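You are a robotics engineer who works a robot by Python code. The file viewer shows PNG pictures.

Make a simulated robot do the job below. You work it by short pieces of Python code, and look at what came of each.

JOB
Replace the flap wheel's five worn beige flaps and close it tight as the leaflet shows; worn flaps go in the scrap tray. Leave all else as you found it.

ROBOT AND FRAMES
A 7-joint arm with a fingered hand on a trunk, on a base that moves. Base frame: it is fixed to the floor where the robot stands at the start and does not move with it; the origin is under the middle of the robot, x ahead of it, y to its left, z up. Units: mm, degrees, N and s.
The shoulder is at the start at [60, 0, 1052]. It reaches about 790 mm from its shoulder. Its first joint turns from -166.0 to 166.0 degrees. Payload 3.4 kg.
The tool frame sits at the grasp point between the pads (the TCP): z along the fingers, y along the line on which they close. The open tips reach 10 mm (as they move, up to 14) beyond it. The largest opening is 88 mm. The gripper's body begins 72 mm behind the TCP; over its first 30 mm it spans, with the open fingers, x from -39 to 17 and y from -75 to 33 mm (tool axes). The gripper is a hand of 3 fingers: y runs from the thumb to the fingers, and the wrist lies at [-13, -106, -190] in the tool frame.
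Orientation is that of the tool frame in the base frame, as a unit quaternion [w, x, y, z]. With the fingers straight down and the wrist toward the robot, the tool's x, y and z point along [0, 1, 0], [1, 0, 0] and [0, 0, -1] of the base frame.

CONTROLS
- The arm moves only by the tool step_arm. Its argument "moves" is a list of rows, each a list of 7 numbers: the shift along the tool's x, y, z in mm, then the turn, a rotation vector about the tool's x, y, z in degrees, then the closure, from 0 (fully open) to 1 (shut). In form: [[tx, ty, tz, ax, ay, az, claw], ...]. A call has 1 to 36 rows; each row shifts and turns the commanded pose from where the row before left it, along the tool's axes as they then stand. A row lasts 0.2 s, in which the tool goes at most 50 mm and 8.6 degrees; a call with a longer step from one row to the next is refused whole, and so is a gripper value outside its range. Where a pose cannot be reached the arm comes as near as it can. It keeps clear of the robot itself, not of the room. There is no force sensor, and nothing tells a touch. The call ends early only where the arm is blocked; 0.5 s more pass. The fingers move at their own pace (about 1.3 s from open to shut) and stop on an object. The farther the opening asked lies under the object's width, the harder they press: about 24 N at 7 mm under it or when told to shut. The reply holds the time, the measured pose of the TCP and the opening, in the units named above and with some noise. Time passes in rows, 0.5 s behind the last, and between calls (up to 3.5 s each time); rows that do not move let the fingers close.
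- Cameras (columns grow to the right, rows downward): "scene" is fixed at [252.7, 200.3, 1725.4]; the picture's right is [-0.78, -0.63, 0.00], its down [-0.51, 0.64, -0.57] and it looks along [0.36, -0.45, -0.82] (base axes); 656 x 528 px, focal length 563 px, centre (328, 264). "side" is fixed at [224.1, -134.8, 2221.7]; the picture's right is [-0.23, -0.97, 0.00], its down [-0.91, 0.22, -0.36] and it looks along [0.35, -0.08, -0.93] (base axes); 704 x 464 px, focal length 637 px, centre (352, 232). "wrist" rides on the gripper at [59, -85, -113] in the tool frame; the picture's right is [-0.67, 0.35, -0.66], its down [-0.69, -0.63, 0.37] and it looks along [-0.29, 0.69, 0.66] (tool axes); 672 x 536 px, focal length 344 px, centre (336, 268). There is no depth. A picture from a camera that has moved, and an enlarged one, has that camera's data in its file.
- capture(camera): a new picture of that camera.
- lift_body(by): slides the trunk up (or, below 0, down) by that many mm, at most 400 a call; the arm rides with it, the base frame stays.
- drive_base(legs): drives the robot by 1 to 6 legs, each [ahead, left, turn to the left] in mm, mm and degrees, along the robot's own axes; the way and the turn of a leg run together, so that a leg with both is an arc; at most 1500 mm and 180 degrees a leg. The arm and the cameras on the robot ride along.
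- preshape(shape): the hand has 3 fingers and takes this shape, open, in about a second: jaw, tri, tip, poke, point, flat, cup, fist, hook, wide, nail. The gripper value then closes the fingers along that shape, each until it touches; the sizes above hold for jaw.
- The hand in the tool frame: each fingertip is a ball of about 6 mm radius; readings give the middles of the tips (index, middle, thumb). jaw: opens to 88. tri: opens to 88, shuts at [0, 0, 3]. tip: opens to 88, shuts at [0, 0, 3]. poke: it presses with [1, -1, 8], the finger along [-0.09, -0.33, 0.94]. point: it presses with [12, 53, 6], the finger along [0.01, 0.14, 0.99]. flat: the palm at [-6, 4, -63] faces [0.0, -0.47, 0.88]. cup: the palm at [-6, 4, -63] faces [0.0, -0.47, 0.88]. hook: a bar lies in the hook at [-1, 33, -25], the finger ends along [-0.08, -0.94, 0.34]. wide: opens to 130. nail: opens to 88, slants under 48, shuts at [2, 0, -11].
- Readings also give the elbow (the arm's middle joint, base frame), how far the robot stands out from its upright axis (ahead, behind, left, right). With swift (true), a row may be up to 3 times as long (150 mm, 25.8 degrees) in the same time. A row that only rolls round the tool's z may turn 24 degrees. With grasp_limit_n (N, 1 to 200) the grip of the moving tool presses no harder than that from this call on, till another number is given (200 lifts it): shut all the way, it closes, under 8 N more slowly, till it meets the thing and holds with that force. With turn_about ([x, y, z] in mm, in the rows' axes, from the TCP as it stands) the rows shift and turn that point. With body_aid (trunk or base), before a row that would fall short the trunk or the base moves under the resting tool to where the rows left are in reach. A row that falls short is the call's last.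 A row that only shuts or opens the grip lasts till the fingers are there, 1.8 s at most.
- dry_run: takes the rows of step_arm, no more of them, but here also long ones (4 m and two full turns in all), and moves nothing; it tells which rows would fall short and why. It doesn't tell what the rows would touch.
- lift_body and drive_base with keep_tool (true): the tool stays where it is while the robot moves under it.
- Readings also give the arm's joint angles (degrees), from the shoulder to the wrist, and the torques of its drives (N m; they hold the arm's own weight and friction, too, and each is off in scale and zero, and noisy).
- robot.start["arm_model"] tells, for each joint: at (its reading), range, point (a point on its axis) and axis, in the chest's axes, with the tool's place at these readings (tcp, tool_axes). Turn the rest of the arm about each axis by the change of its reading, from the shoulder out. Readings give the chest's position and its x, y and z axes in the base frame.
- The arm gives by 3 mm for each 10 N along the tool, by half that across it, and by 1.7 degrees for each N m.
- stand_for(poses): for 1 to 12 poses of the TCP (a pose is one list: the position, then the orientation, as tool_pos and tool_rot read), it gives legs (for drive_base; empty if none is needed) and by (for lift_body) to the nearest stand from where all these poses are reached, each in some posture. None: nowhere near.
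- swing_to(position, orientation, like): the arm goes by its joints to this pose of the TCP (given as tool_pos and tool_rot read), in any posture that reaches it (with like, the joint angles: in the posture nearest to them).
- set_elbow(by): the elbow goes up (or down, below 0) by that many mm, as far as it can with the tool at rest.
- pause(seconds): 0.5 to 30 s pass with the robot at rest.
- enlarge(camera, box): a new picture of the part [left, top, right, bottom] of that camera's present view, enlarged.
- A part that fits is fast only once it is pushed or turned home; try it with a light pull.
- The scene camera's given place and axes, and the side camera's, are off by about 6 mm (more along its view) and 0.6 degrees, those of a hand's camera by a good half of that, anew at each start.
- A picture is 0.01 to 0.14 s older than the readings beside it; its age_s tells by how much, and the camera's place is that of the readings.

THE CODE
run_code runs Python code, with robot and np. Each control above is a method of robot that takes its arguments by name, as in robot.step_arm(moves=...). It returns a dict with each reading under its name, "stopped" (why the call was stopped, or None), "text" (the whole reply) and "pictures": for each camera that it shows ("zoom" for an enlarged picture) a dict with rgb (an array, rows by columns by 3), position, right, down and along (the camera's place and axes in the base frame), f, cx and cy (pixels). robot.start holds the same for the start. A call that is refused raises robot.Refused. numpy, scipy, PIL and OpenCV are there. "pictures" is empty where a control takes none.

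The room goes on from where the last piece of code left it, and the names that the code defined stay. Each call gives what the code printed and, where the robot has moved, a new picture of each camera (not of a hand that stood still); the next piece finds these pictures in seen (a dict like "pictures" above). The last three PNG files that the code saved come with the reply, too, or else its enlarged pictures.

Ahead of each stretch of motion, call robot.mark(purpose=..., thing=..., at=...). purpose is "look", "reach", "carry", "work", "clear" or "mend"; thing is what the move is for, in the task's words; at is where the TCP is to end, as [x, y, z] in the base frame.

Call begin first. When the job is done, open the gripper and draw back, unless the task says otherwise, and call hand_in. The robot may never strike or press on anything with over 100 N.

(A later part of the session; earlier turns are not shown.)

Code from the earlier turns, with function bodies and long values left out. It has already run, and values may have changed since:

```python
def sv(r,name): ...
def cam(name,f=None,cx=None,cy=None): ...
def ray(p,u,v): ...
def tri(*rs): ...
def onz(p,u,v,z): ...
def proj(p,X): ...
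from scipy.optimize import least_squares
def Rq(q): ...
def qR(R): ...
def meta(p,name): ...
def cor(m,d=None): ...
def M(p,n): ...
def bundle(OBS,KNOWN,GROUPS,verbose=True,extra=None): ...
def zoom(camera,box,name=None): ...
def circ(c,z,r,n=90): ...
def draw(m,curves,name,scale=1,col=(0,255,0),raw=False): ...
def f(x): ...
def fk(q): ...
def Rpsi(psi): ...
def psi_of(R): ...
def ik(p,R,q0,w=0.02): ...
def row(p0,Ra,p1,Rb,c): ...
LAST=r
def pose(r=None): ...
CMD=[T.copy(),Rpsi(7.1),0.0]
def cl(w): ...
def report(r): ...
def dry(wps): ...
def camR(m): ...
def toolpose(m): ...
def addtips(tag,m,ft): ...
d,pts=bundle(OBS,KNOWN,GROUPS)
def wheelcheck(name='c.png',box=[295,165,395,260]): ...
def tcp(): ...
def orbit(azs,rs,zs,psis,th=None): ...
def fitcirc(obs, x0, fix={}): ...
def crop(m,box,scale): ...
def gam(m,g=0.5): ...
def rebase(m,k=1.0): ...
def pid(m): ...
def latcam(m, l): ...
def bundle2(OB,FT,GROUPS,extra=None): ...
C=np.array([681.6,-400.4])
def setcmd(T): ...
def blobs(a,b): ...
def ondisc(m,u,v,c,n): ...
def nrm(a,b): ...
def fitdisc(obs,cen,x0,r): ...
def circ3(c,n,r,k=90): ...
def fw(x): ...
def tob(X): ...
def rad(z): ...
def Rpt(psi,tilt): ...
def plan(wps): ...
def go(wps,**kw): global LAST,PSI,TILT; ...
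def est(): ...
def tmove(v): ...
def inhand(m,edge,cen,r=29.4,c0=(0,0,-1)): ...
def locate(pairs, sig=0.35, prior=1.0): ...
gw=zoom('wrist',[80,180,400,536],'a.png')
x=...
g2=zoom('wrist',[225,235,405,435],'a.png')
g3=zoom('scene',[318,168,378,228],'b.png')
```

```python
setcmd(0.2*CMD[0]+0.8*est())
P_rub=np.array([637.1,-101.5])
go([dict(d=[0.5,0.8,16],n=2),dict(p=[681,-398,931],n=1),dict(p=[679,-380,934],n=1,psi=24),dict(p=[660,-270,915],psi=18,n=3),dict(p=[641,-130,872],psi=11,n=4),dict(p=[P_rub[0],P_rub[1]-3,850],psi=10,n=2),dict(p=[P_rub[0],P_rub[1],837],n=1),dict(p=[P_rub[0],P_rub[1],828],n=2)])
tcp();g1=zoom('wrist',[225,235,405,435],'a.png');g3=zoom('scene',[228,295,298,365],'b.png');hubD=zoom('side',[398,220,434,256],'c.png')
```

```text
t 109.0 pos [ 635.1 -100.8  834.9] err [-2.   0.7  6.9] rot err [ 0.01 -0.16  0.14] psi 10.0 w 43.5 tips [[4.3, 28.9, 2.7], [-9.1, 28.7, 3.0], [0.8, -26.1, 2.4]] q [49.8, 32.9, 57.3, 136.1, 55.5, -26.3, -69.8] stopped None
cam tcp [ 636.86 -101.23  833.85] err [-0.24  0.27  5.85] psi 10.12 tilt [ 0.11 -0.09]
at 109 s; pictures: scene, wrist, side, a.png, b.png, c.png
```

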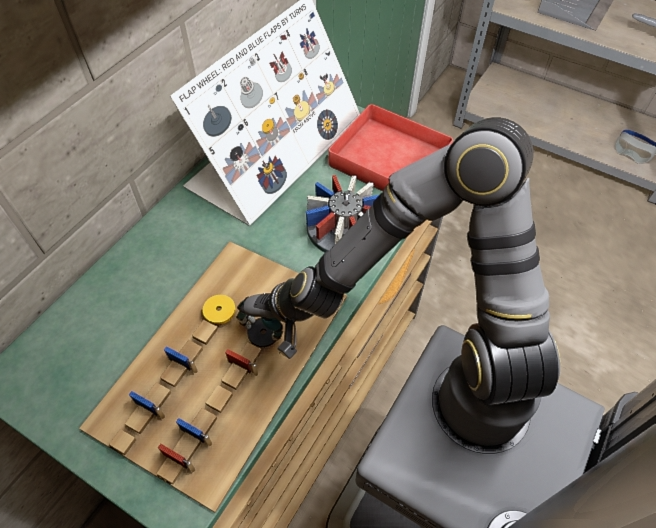

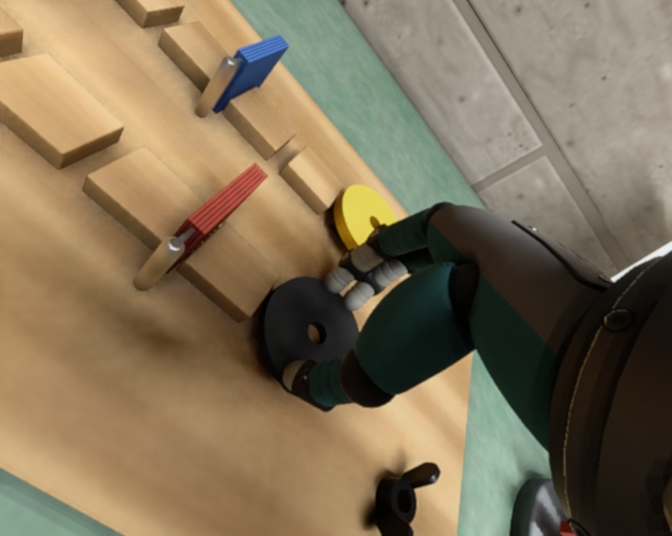

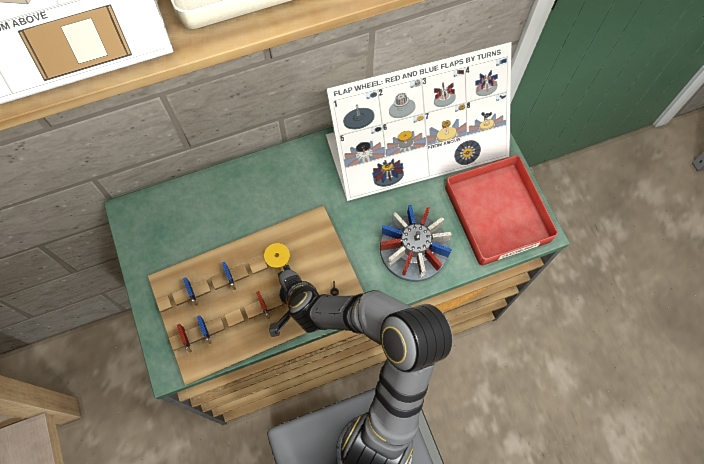

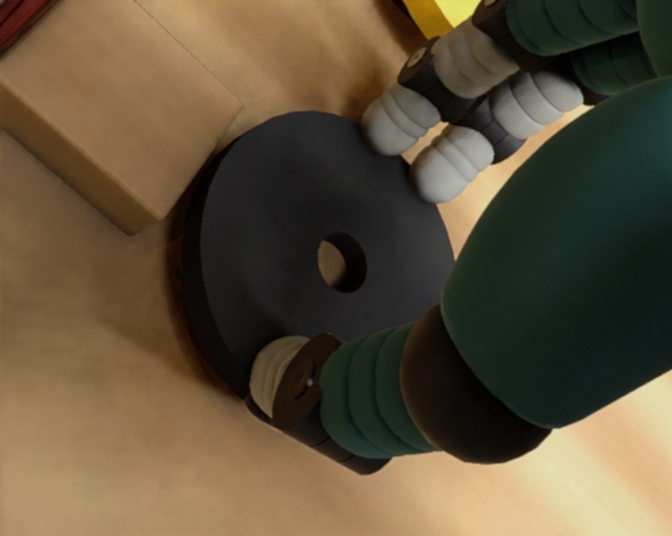

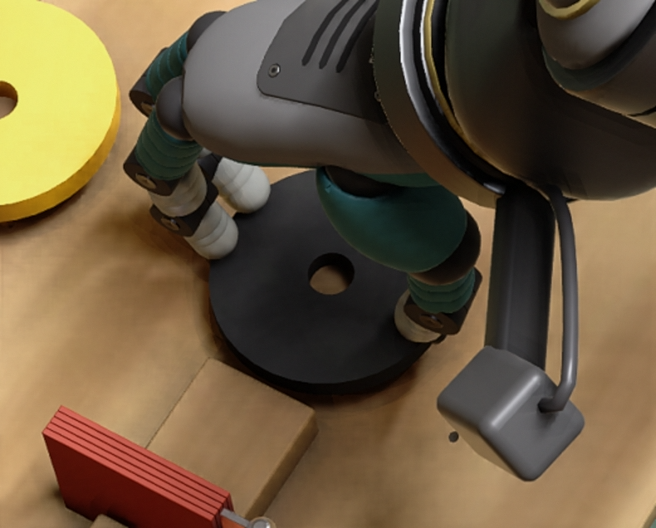

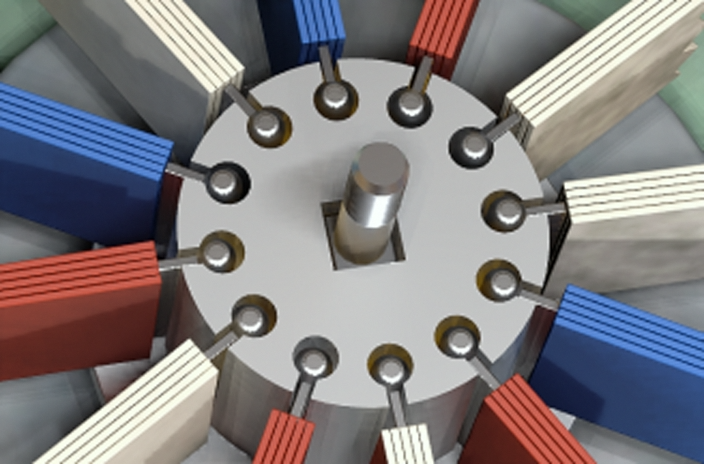

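```python
bp=[(335,100),(409,107),(470,149),(504,211),(497,281),(458,337),(390,365),(316,358),(254,316),(221,253),(227,184),(269,128)]
Xb=np.array([onz(cor(hubD),*p,876.4) for p in bp]);cb=Xb.mean(0);v=Xb-cb
ang=np.degrees(np.arctan2(v[:,1],v[:,0]));print(cb,np.linalg.norm(v,axis=1),(ang+30*np.arange(12)+180)%360-180)
print('spindle',onz(cor(hubD),380,166,908.4))
A0=float(np.mean((ang+30*np.arange(12)+180)%360-180));RB=float(np.linalg.norm(v,axis=1).mean());print(A0,RB)
def slot(k): return A0-30*k
def pol(az,r_,z): return np.array([C[0]+r_*np.cos(np.radians(az)),C[1]+r_*np.sin(np.radians(az)),z])
robot.mark(purpose='clear',thing='rubber disc',at=[637,-101,870])
go([dict(d=[0,0,8],n=1,c=cl(55)),dict(d=[0,0,14],n=1,c=cl(60))])
setcmd(est())
a8=slot(8)+360;print(a8)
robot.mark(purpose='reach',thing='worn flap',at=[float(v) for v in pol(a8,67,869)])
go([dict(p=[640,-125,878],n=1,c=cl(50)),dict(p=[648,-270,915],psi=20,n=4,c=cl(20)),dict(p=pol(a8,70,908),psi=a8-90,n=2),dict(p=pol(a8,67,890),n=1)])
tcp();g1=zoom('wrist',[215,215,455,455],'a.png');g3=zoom('scene',[300,175,380,255],'b.png');g4=zoom('scene',[228,295,298,365],'c.png')
```

```text
[ 681.25 -400.19  876.4 ] [24.99 25.06 24.81 25.12 24.76 25.05 24.87 24.94 24.87 25.07 24.97 24.93] [-4.47 -4.54 -4.79 -4.47 -4.96 -4.26 -4.55 -4.39 -4.7  -4.47 -4.41 -4.6 ]
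spindle [ 681.31 -400.06  908.4 ]
-4.5508283471117705 24.953294488481088
t 110.0 pos [ 637.1 -101.1  849.5] err [ 0.   0.4 -0.5] rot err [ 0.01 -0.16  0.14] psi 10.0 w 57.0 tips [[5.1, 36.1, 3.1], [-9.0, 35.8, 3.4], [0.5, -36.3, 1.9]] q [50.3, 27.0, 58.1, 136.3, 61.1, -21.8, -72.0] stopped None
115.44917165288823
t 112.3 pos [ 648.8 -340.5  889.4] err [-4.01 -0.6  -0.6 ] rot err [ 0.1  -0.06  0.03] psi 25.4 w 19.9 tips [[4.6, 15.5, 4.2], [-9.5, 15.9, 3.8], [0.3, -16.7, 2.1]] q [57.8, 21.6, 18.2, 116.7, 50.2, 33.4, -100.9] stopped None
cam tcp [ 649.4  -339.94  888.08] err [-3.41 -0.04 -1.92] psi 25.45 tilt [-0.01  0.05]
at 112 s; pictures: scene, wrist, side, a.png, b.png, c.png
```

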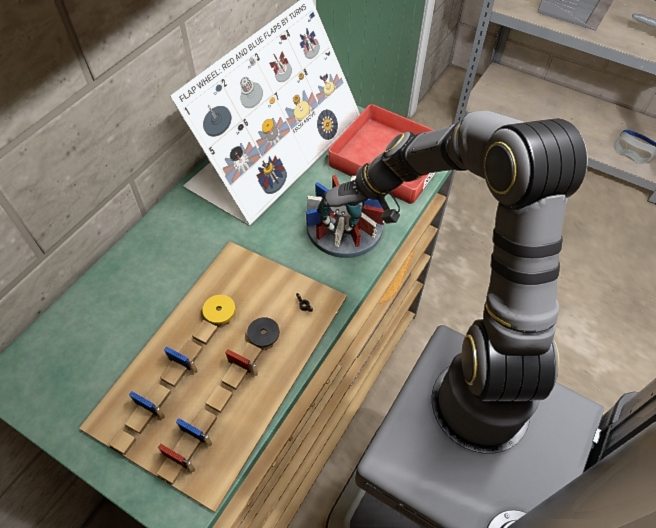

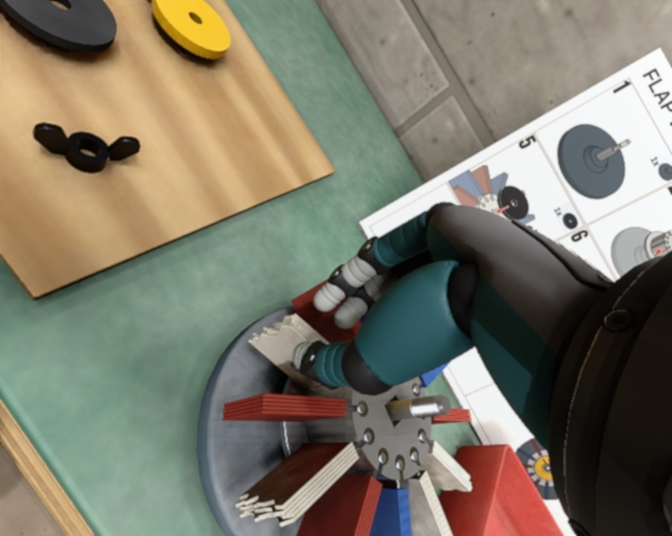

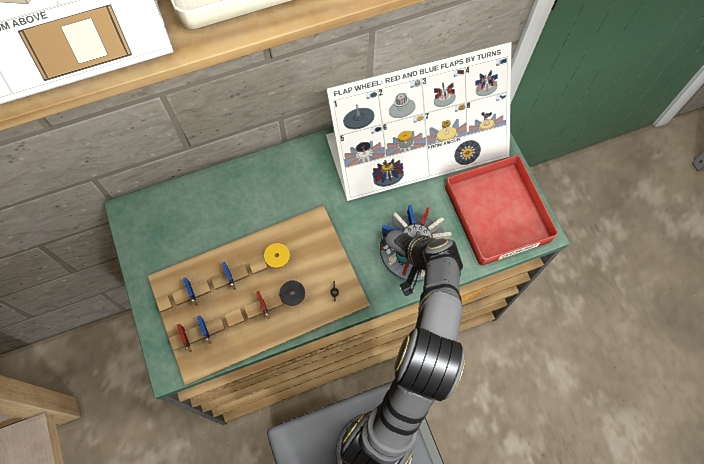

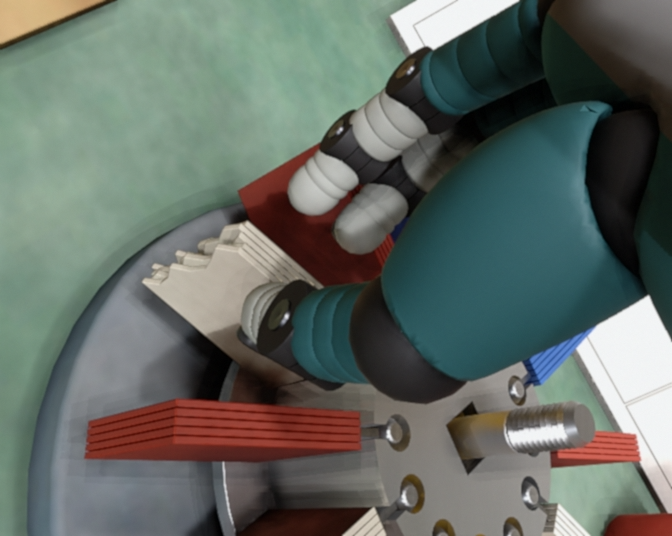

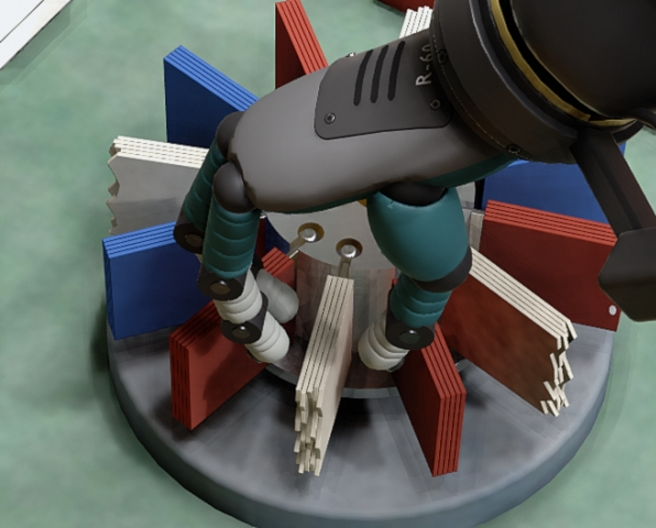

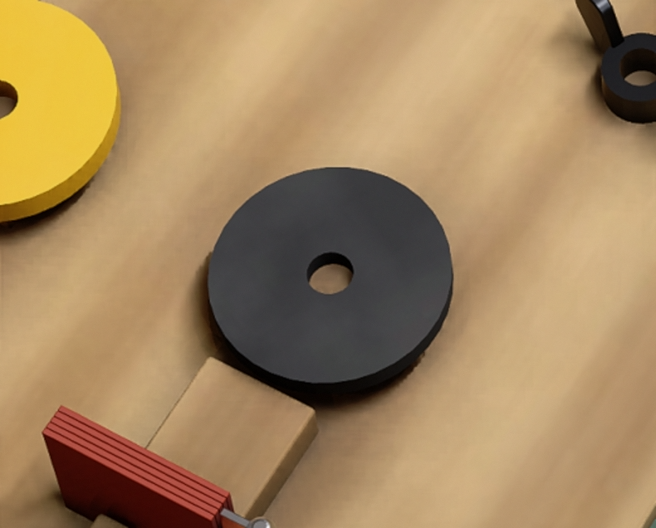

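```python
CUM=np.array([1.63,0.4,0.88]);MEAN=np.array([0.2,0.4,1.2])
def setcmd(T):
    global CUM
    T=np.array(T,float);CUM=CUM+(T-CMD[0]);CMD[0]=T.copy()
def unbias(): setcmd(CMD[0]+MEAN-CUM)
x=locate([(g1,pts['spindle'],(582,424)),(g1,pts['red3'],(173,425)),(g1,pol(slot(7),25,876.4),(396,432)),(g1,pol(slot(6),25,876.4),(412,494)),(g1,pol(slot(0),25,876.4),(517,390)),(g1,pts['redtip'],(637,448))])
setcmd(toolpose(g1)[0]+x[:3])
go([dict(p=pol(a8,67,879),n=1,c=cl(18)),dict(p=pol(a8,67,869.5),n=1),dict(n=1),dict(n=1,c=1.0)],grasp_limit_n=10)
tcp();g2=zoom('scene',[300,175,380,255],'a.png')
robot.mark(purpose='carry',thing='worn flap',at=[665,-590,840])
go([dict(d=[0,0,12],n=2)])
tcp();g1=zoom('wrist',[215,235,415,435],'b.png');g3=zoom('scene',[300,175,380,255],'c.png')
```

```text
located [ 650.98 -339.11  889.8 ] shift [ 1.59  0.84  1.72 -0.02 -0.01 -0.01] res 0.6526607388878709
t 114.6 pos [ 650.4 -339.5  869.6] err [-2.41  0.4   0.1 ] rot err [ 0.1  -0.06  0.03] psi 25.4 w 6.3 tips [[3.9, 7.2, 3.2], [-9.0, 8.3, 3.7], [0.1, -8.4, 2.3]] q [58.3, 25.0, 19.0, 116.4, 52.0, 30.8, -104.2] stopped None
cam tcp [ 652.64 -340.94  870.58] err [-0.17 -1.04  1.08] psi 25.49 tilt [0.06 0.12]
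t 115.4 pos [ 653.4 -339.7  881.9] err [0.59 0.2  0.4 ] rot err [0.   0.   0.03] psi 25.4 w 6.3 tips [[3.9, 7.2, 3.2], [-9.0, 8.3, 3.7], [0.1, -8.4, 2.3]] q [57.6, 23.3, 18.4, 116.2, 50.7, 32.2, -101.9] stopped None
cam tcp [ 652.47 -339.48  881.34] err [-0.34  0.42 -0.16] psi 25.45 tilt [0.03 0.08]
at 115 s; pictures: scene, wrist, side, a.png, b.png, c.png
```

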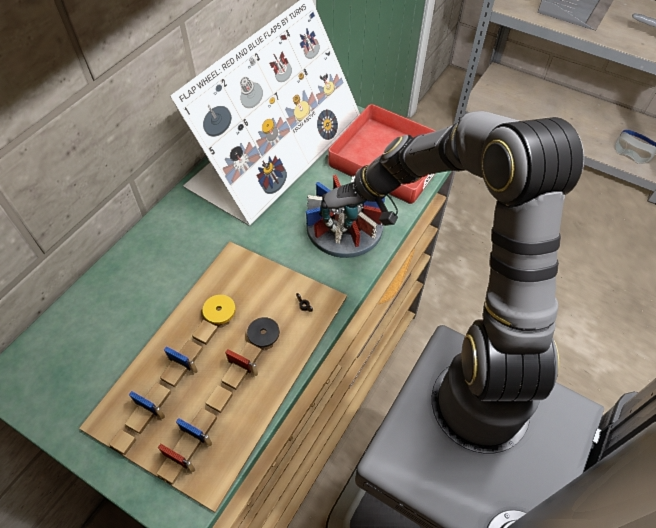

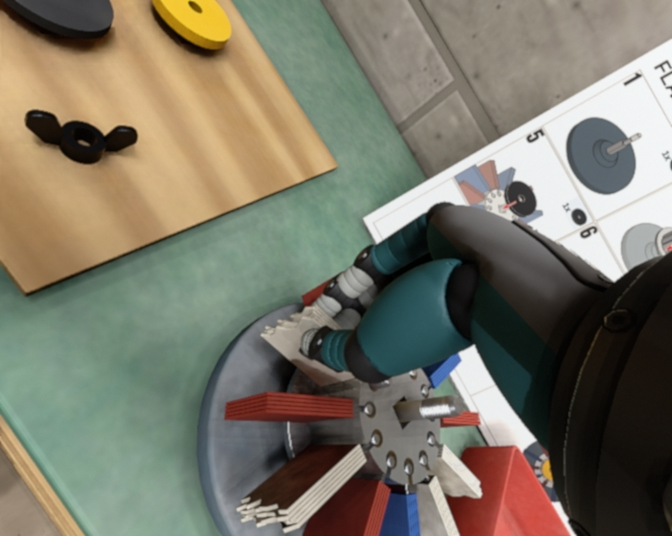

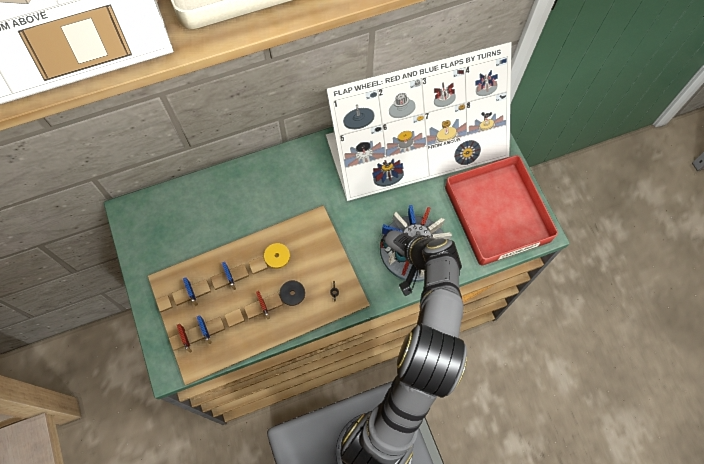

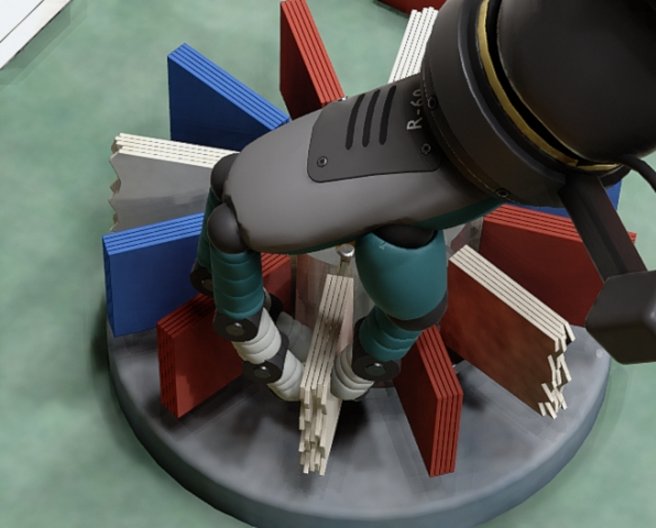

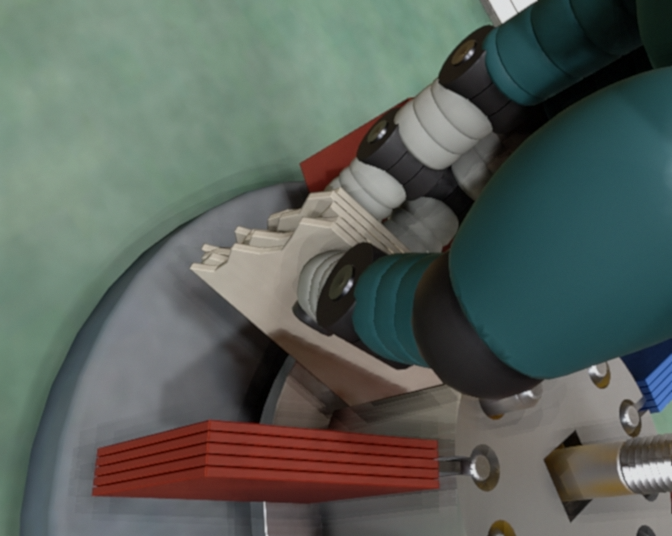

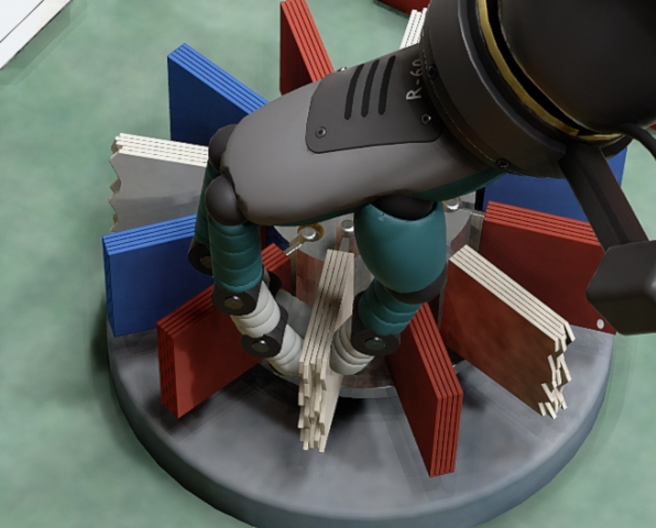

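```python
p0=CMD[0].copy()
go([dict(d=[0,0,34],n=3),dict(d=[0,0,24],n=1),dict(p=[654,-360,957],psi=23,n=1)])
print(LAST['grip_width'])
assert LAST['grip_width']>3
unbias()
go([dict(p=[660,-500,950],psi=5,n=4),dict(p=[665,-580,900],psi=-5,n=3),dict(p=[666,-600,862],n=2),dict(p=[666,-600,841],n=2)])
tcp();g1=zoom('wrist',[200,235,420,455],'a.png');g3=zoom('side',[385,205,450,270],'b.png');g4=zoom('scene',[370,130,450,210],'c.png')
```

```text
t 117.0 pos [ 653.  -360.2  961.2] err [-1.  -0.2  4.2] rot err [ 0.19 -0.13  0.  ] psi 23.0 w 6.0 tips [[3.9, 7.2, 3.2], [-8.9, 7.5, 3.2], [0.1, -8.4, 2.3]] q [56.4, 13.8, 14.4, 111.1, 42.8, 43.1, -87.7] stopped None
6.0
t 120.1 pos [ 664.6 -600.3  840.8] err [-1.4 -0.3 -0.2] rot err [ 0.08 -0.08  0.06] psi -5.0 w 6.0 tips [[3.9, 7.2, 3.2], [-8.9, 7.5, 3.2], [0.1, -8.4, 2.3]] q [63.9, 53.5, 4.4, 71.3, 41.7, 37.6, -79.7] stopped None
cam tcp [ 664.75 -599.72  840.14] err [-1.25  0.28 -0.86] psi -4.92 tilt [0.06 0.12]
at 120 s; pictures: scene, wrist, side, a.png, b.png, c.png
```

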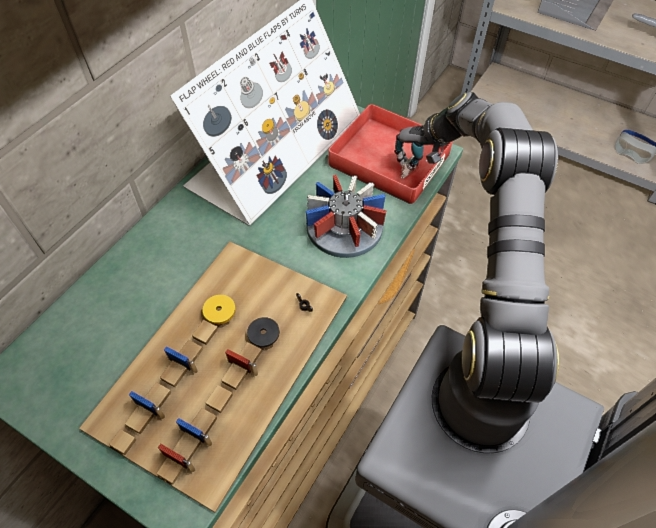

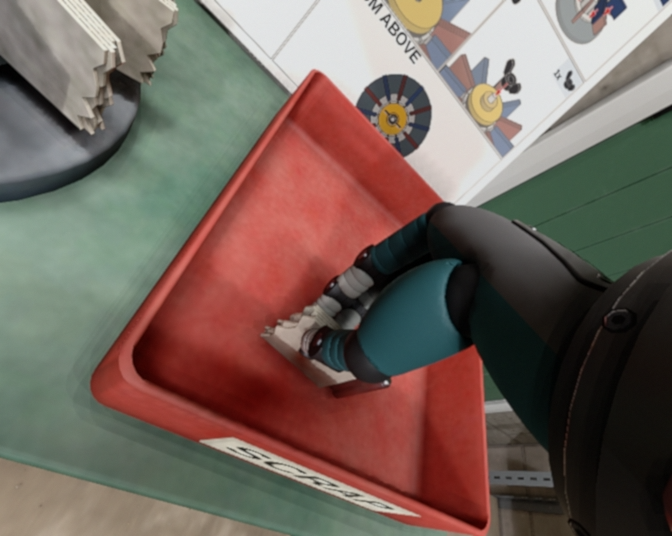

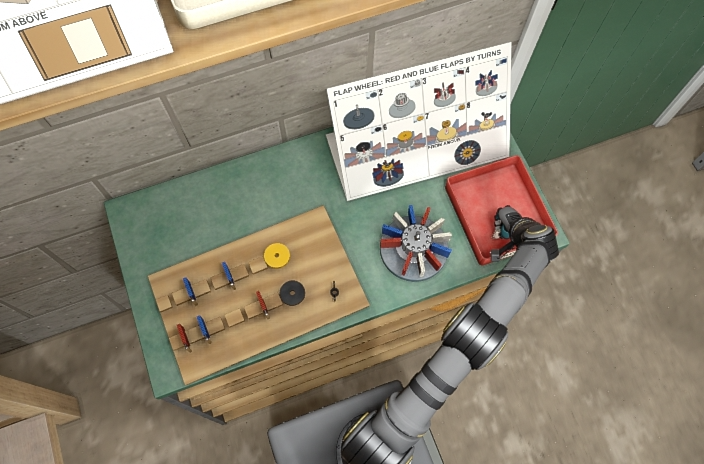

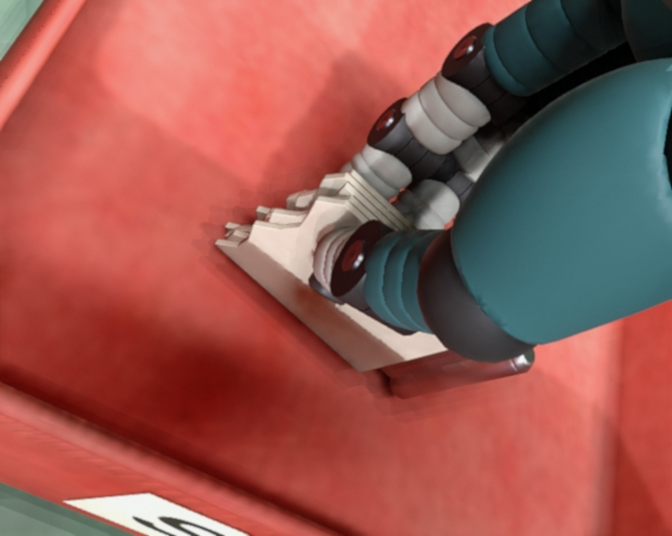

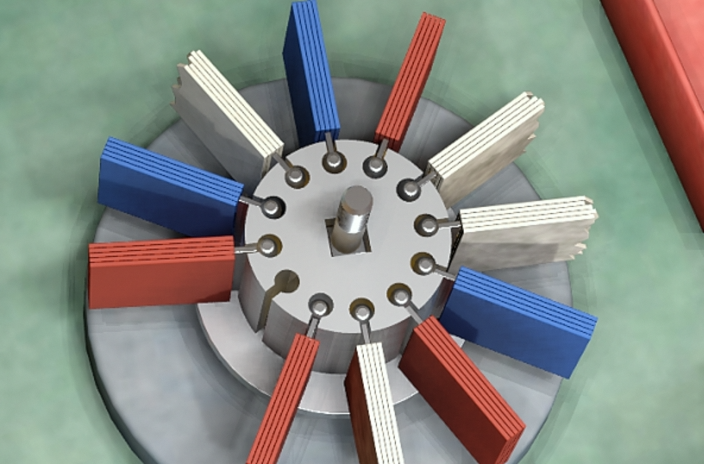

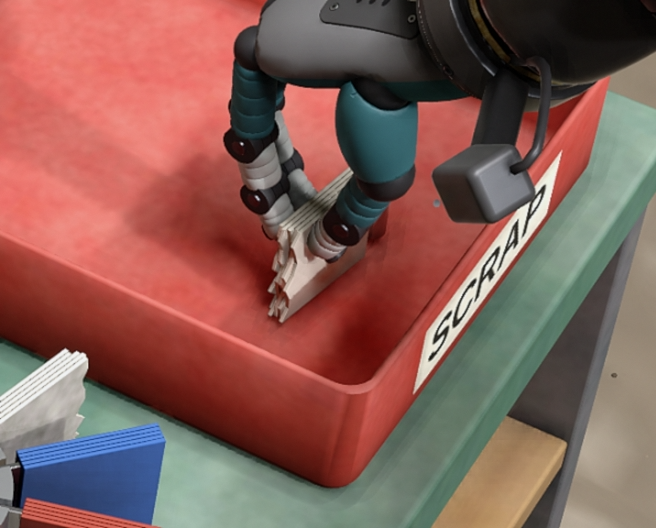

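```python
def flapline(m,pin,pout,z=875.7):
    a=onz(cor(m),*pin,z);b=onz(cor(m),*pout,z);u=(b-a)/np.linalg.norm(b-a)
    az=np.degrees(np.arctan2(u[1],u[0]));print('az',az.round(1),'inner r',np.linalg.norm(a[:2]-C).round(1),'outer r',np.linalg.norm(b[:2]-C).round(1));return a,u,az
F3=flapline(g3,(462,221),(585,204));F2=flapline(g3,(434,166),(535,97));F11=flapline(g3,(275,158),(191,56))
def gp(F,r_,z):
    a,u,az=F;p=a+u*(r_-np.linalg.norm(a[:2]-C));p[2]=z;return p
robot.mark(purpose='clear',thing='worn flap',at=[666,-598,870])
go([dict(c=cl(20),n=1),dict(d=[0,2,26],n=1)])
robot.mark(purpose='reach',thing='worn flap',at=[float(v) for v in gp(F3,64,869.5)])
go([dict(p=[668,-570,897],n=1),dict(p=gp(F3,80,903),psi=F3[2]+90,n=3,c=cl(16)),dict(p=gp(F3,64,893),n=1),dict(p=gp(F3,64,886),n=1)])
tcp();g1=zoom('wrist',[165,185,405,425],'a.png');g4=zoom('scene',[315,140,455,240],'c.png')
```

```text
az -95.1 inner r 36.7 outer r 76.1
az -68.0 inner r 36.7 outer r 77.4
az 22.9 inner r 34.0 outer r 77.4
t 122.0 pos [ 665.4 -598.1  868.2] err [-0.6 -0.1  1.2] rot err [ 0.08 -0.08  0.06] psi -5.0 w 20.7 tips [[5.4, 16.0, 2.4], [-10.4, 16.2, 3.3], [0.2, -16.1, 1.8]] q [63.2, 49.7, 3.5, 72.4, 40.7, 39.7, -77.2] stopped None
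t 123.7 pos [ 678.3 -463.7  887.9] err [2.93 0.39 1.9 ] rot err [ 0.08 -0.08  0.13] psi -5.1 w 15.2 tips [[4.7, 14.3, 3.4], [-10.6, 14.0, 3.3], [-0.4, -14.3, 4.1]] q [56.5, 30.2, 9.6, 102.6, 45.4, 23.7, -75.6] stopped None
cam tcp [ 678.62 -463.88  887.59] err [3.25 0.21 1.59] psi -4.92 tilt [0.15 0.1 ]
at 124 s; pictures: scene, wrist, side, a.png, c.png
```

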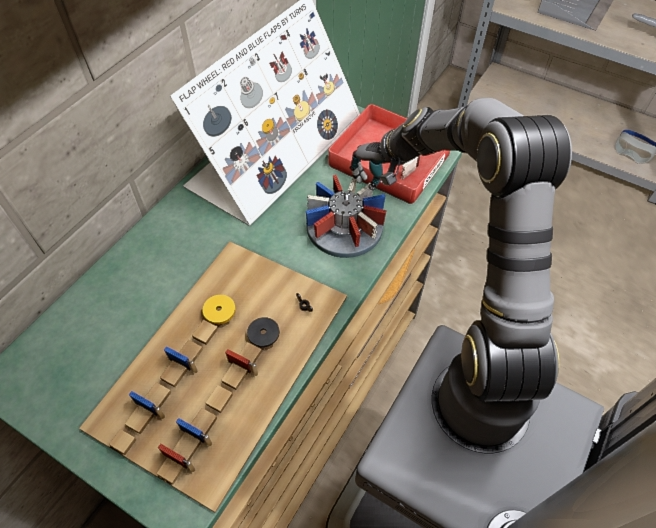

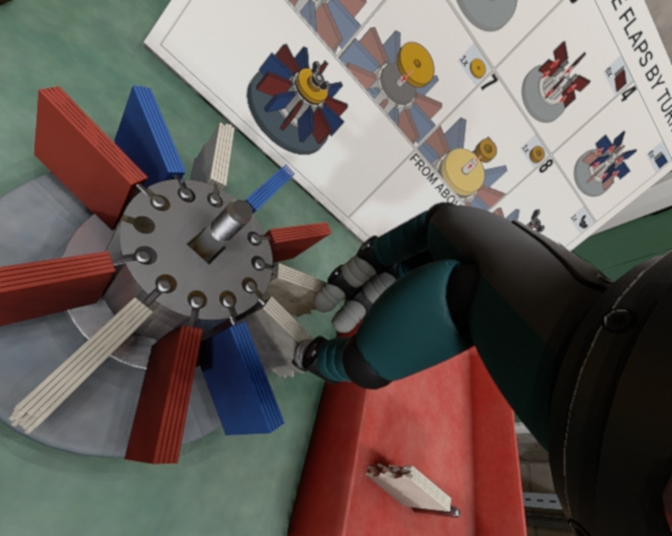

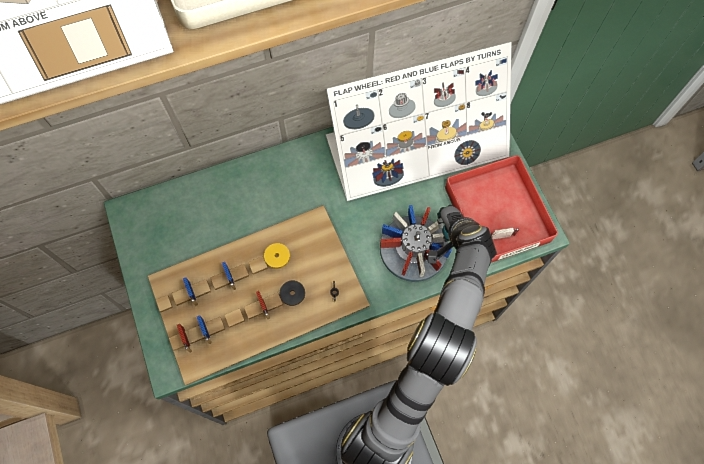

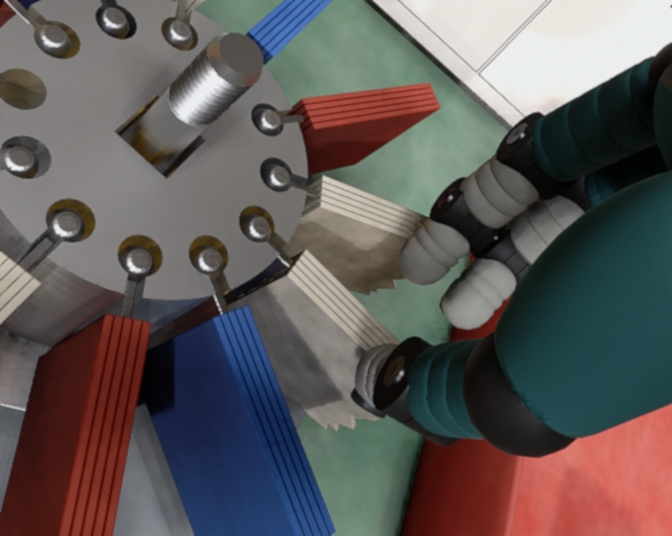

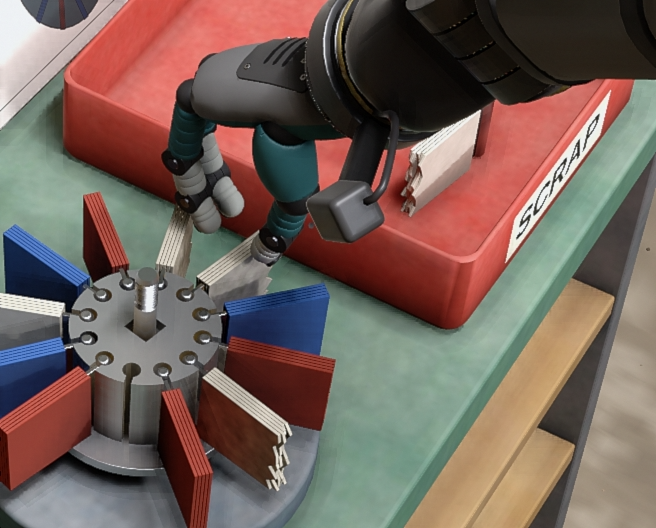

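```python
def pull(F,r_,tray,tpsi):
    setcmd(0.15*CMD[0]+0.85*est())
    go([dict(p=gp(F,r_,878),n=1),dict(p=gp(F,r_,869.5),n=1),dict(n=1),dict(n=1,c=1.0)],grasp_limit_n=10)
    assert 3<LAST['grip_width']<10
    robot.mark(purpose='carry',thing='worn flap',at=[float(tray[0]),float(tray[1]),840])
def totray(tray,tpsi,via=None,up=924):
    w=[dict(d=[0,0,10],n=1),dict(d=[0,0,38],n=3)]
    p=CMD[0]+[0,0,48]
    w+=via or []
    w+=[dict(p=[tray[0]-4,tray[1]+22,895],psi=tpsi,v=36),dict(p=[tray[0],tray[1],862],n=2),dict(p=[tray[0],tray[1],840.5],n=2)]
    go(w);assert LAST['grip_width']>3
pull(F3,62,(712,-605),-15)
totray((712,-605),-15,via=[dict(d=[0,-10,10],n=1)])
tcp();g1=zoom('wrist',[200,235,420,455],'a.png');g3=zoom('side',[378,198,458,278],'b.png')
```

```text
t 126.0 pos [ 674.2 -461.2  869.2] err [-1.35  0.9  -0.3 ] rot err [ 0.08 -0.08  0.13] psi -5.1 w 3.3 tips [[5.0, 7.6, 3.0], [-8.8, 8.0, 2.9], [0.0, -7.9, 1.7]] q [58.9, 31.9, 12.2, 104.2, 48.0, 21.0, -79.9] stopped None
t 129.1 pos [ 709.1 -605.   837.6] err [-2.9  0.  -2.9] rot err [ 0.32 -0.04  0.05] psi -15.0 w 3.1 tips [[5.0, 7.6, 3.0], [-8.8, 8.0, 2.9], [0.0, -7.9, 1.7]] q [56.6, 58.0, 0.6, 63.2, 37.9, 32.9, -61.8] stopped None
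cam tcp [ 710.02 -605.28  839.28] err [-1.98 -0.28 -1.22] psi -14.99 tilt [0.19 0.25]
at 129 s; pictures: scene, wrist, side, a.png, b.png
```

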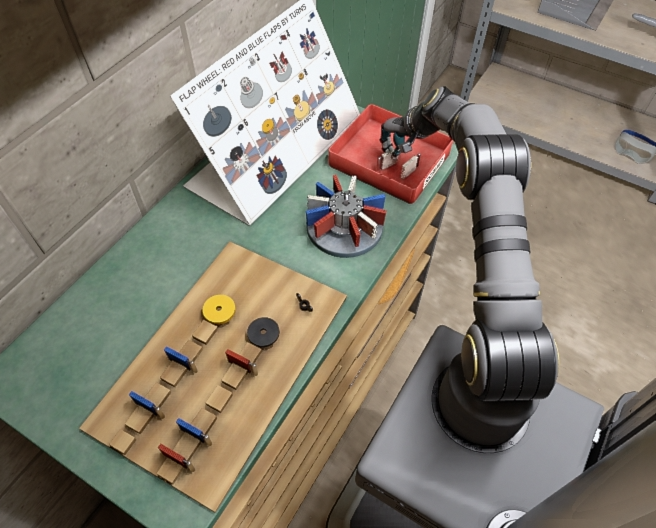

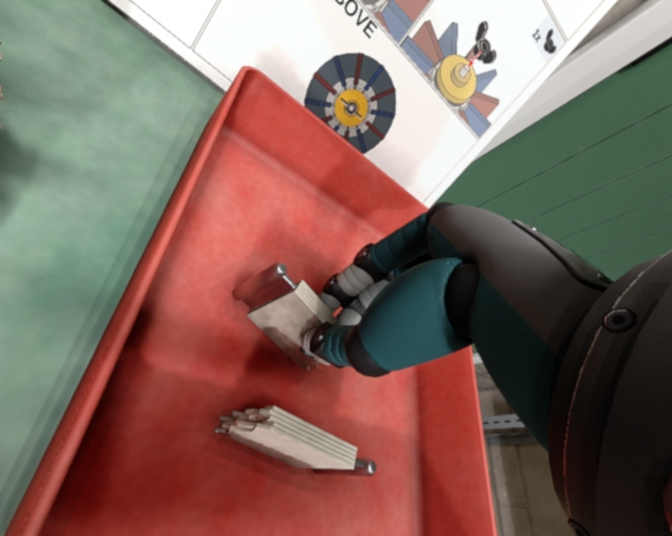

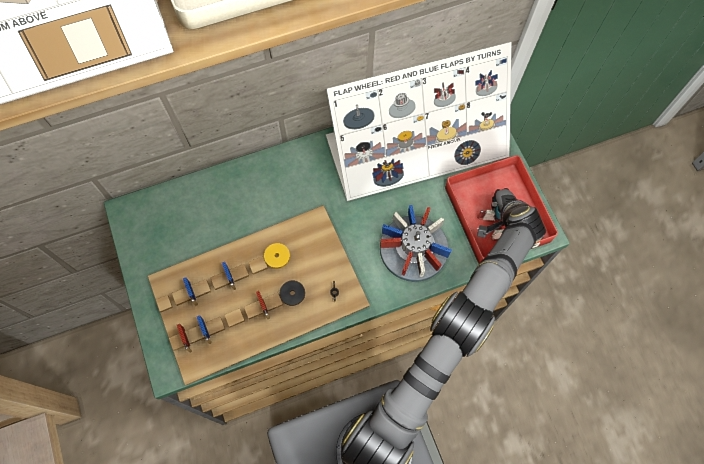

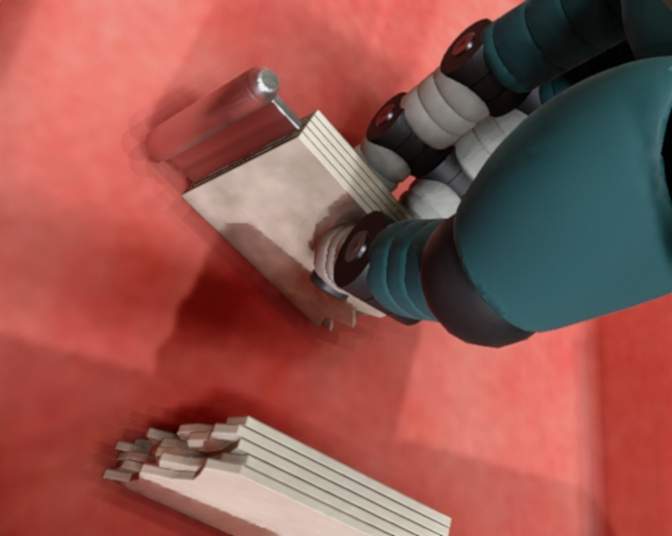

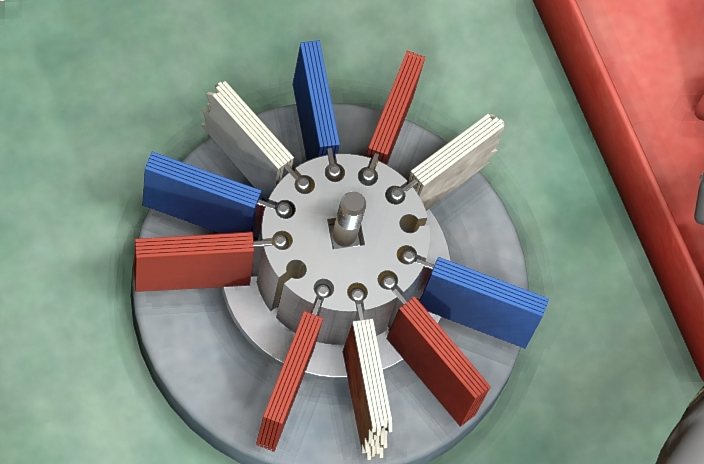

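```python
F2=flapline(g3,(415,178),(497,119));F11=flapline(g3,(287,163),(219,86));F6=flapline(g3,(363,321),(381,418))
def pull(F,r_,tray):
    setcmd(0.15*CMD[0]+0.85*est())
    go([dict(p=gp(F,r_,878),n=1),dict(p=gp(F,r_,869.5),n=1),dict(n=1),dict(n=1,c=1.0)],grasp_limit_n=10)
    assert held()
    robot.mark(purpose='carry',thing='worn flap',at=[float(tray[0]),float(tray[1]),840])
def held():
    f_=np.array(LAST['fingertips']);return (f_[0,1]+f_[1,1])/2-f_[2,1]>11
def totray(tray,tpsi,via=None):
    w=[dict(d=[0,0,10],n=1),dict(d=[0,0,38],n=3)]
    w+=via or []
    w+=[dict(p=[tray[0]-3,tray[1]+16,897],psi=tpsi,v=36),dict(p=[tray[0],tray[1],862],n=2),dict(p=[tray[0],tray[1],841.5],n=2)]
    go(w);assert held()
def leave():
    robot.mark(purpose='clear',thing='worn flap',at=[float(CMD[0][0]),float(CMD[0][1]),870])
    go([dict(c=cl(19),n=1),dict(d=[0,1,26],n=1)]);unbias()
leave()
robot.mark(purpose='reach',thing='worn flap',at=[float(v) for v in gp(F2,62,869.5)])
go([dict(d=[0,25,28],psi=-8,n=1),dict(p=gp(F2,76,903),psi=F2[2]+90,n=4,c=cl(16)),dict(p=gp(F2,62,893),n=1),dict(p=gp(F2,62,886),n=1)])
pull(F2,62,(752,-598))
g4=zoom('scene',[315,150,395,230],'c.png')
totray((752,-598),-25,via=[dict(d=[3,-10,10],n=1)])
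tcp();g1=zoom('wrist',[200,235,420,455],'a.png');g3=zoom('side',[378,198,458,278],'b.png')
```

```text
az -66.7 inner r 35.8 outer r 77.3
az 24.9 inner r 35.8 outer r 77.3
az 174.3 inner r 37.0 outer r 76.3
t 131.1 pos [ 709.4 -602.   864.9] err [-2.6  2.  -1.6] rot err [ 0.32 -0.04 -0.11] psi -15.0 w 15.9 tips [[5.1, 15.2, 3.8], [-9.2, 14.4, 3.6], [-0.3, -15.5, 2.3]] q [55.9, 54.5, -0.4, 64.5, 37.1, 34.9, -59.7] stopped None
t 133.0 pos [ 705.9 -456.6  885.9] err [-1.27  0.27 -0.1 ] rot err [-0.13 -0.19 -0.07] psi 23.3 w 14.8 tips [[5.0, 13.5, 3.5], [-9.2, 14.4, 3.6], [0.2, -14.7, 3.3]] q [59.2, 42.1, 14.3, 83.6, 35.3, 44.5, -89.5] stopped None
t 135.1 pos [ 707.1 -455.6  869. ] err [-0.07  1.27 -0.5 ] rot err [-0.16 -0.03 -0.07] psi 23.3 w 3.4 tips [[5.1, 7.5, 3.6], [-8.2, 7.6, 3.9], [0.5, -8.4, 1.8]] q [59.3, 44.1, 14.7, 83.7, 35.8, 42.6, -90.9] stopped None
t 138.6 pos [ 753.  -596.6  842.5] err [1.  1.4 1. ] rot err [0.04 0.16 0.09] psi -25.0 w 3.4 tips [[5.1, 7.5, 3.6], [-8.2, 7.6, 3.9], [0.5, -8.4, 1.8]] q [47.2, 61.3, -6.4, 56.7, 32.0, 29.9, -40.0] stopped None
cam tcp [ 752.22 -596.41  842.88] err [0.22 1.59 1.38] psi -24.88 tilt [-0.08 -0.16]
at 139 s; pictures: scene, wrist, side, c.png, a.png, b.png
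```

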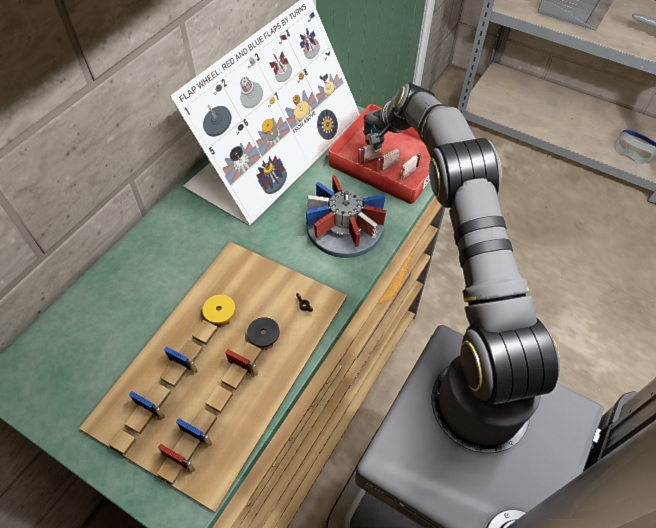

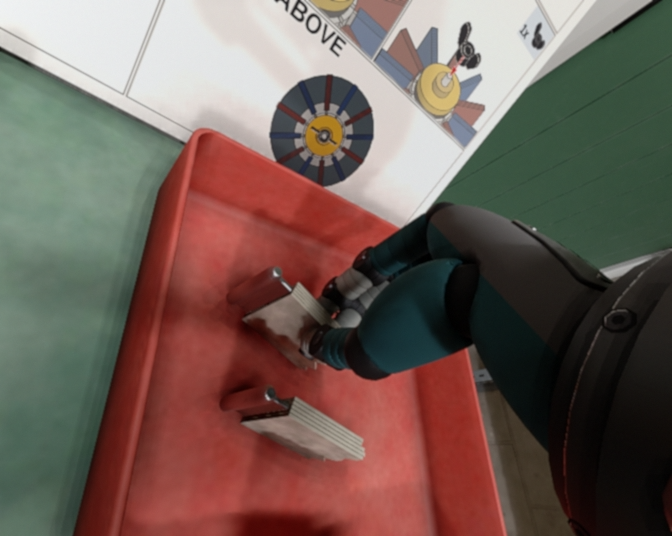

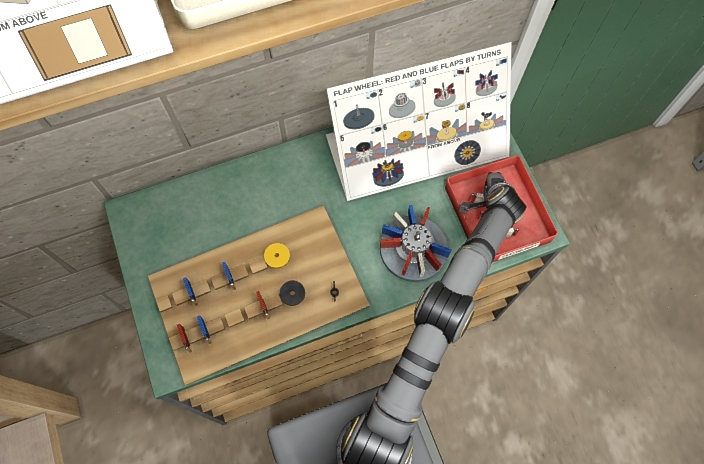

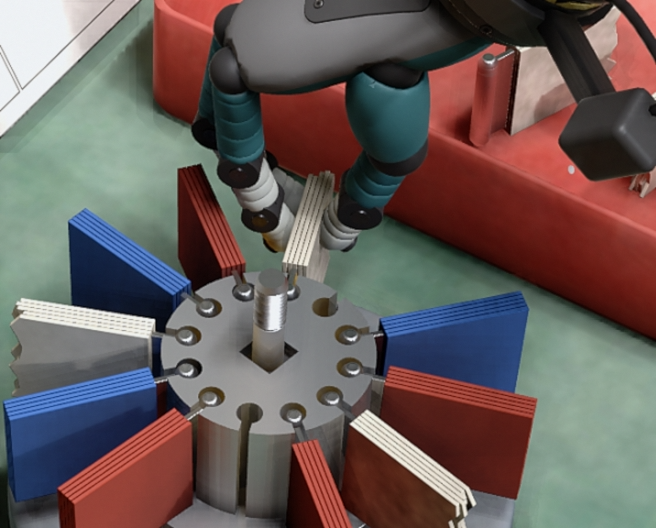

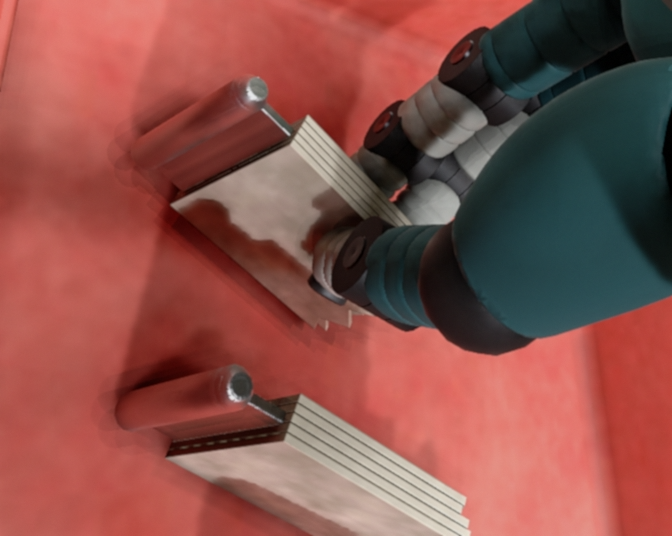

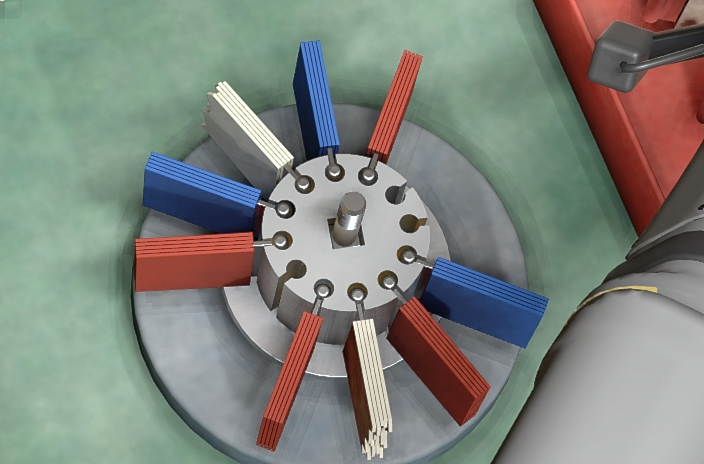

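```python
leave()
robot.mark(purpose='reach',thing='worn flap',at=[float(v) for v in gp(F11,66,869.5)])
go([dict(d=[0,25,28],psi=-30,n=1),dict(p=gp(F11,68,905)+[2,-18,0],psi=F11[2]-90,n=5,c=cl(15.5)),dict(p=gp(F11,66,895),n=1),dict(p=gp(F11,66,886),n=1)])
pull(F11,66,(680,-682))
g4=zoom('wrist',[200,235,420,455],'c.png')
totray((680,-682),-75,via=[dict(d=[6,-18,12],n=1)])
tcp();g1=zoom('wrist',[200,235,420,455],'a.png');g3=zoom('side',[378,198,458,278],'b.png')
```

```text
t 140.6 pos [ 751.6 -597.   866.9] err [-0.4  0.  -0.6] rot err [0.04 0.16 0.09] psi -25.0 w 16.4 tips [[5.3, 16.0, 4.0], [-10.8, 15.0, 3.9], [0.2, -15.9, 2.7]] q [46.7, 58.5, -7.3, 57.2, 31.3, 32.1, -38.6] stopped None
t 143.4 pos [ 739.  -374.   887.1] err [-2.78 -0.68  1.1 ] rot err [ 0.16 -0.2  -0.05] psi -65.1 w 14.4 tips [[4.8, 14.7, 3.1], [-9.7, 14.0, 4.7], [-0.1, -14.9, 3.0]] q [-25.0, 50.9, -59.6, 97.3, 23.0, 29.6, 40.9] stopped None
t 145.3 pos [ 742.5 -371.9  869.7] err [0.72 1.42 0.2 ] rot err [ 0.16 -0.2  -0.05] psi -65.1 w 2.0 tips [[3.7, 6.0, 3.9], [-8.4, 7.9, 3.6], [-0.4, -9.6, 2.3]] q [-23.9, 53.3, -57.8, 96.5, 24.0, 28.1, 41.7] stopped None
t 149.5 pos [ 683.4 -681.6  839.4] err [ 3.4  0.4 -2.1] rot err [-0.01  0.11  0.06] psi -75.0 w 0.0 tips [[4.8, 6.5, 4.1], [-9.4, 6.8, 3.1], [-0.4, -9.6, 2.3]] q [33.8, 71.3, -43.2, 51.3, 29.0, 34.9, 22.9] stopped None
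cam tcp [ 683.26 -681.82  839.55] err [ 3.26  0.18 -1.95] psi -75.01 tilt [-0.01 -0.02]
at 149 s; pictures: scene, wrist, side, c.png, a.png, b.png
```

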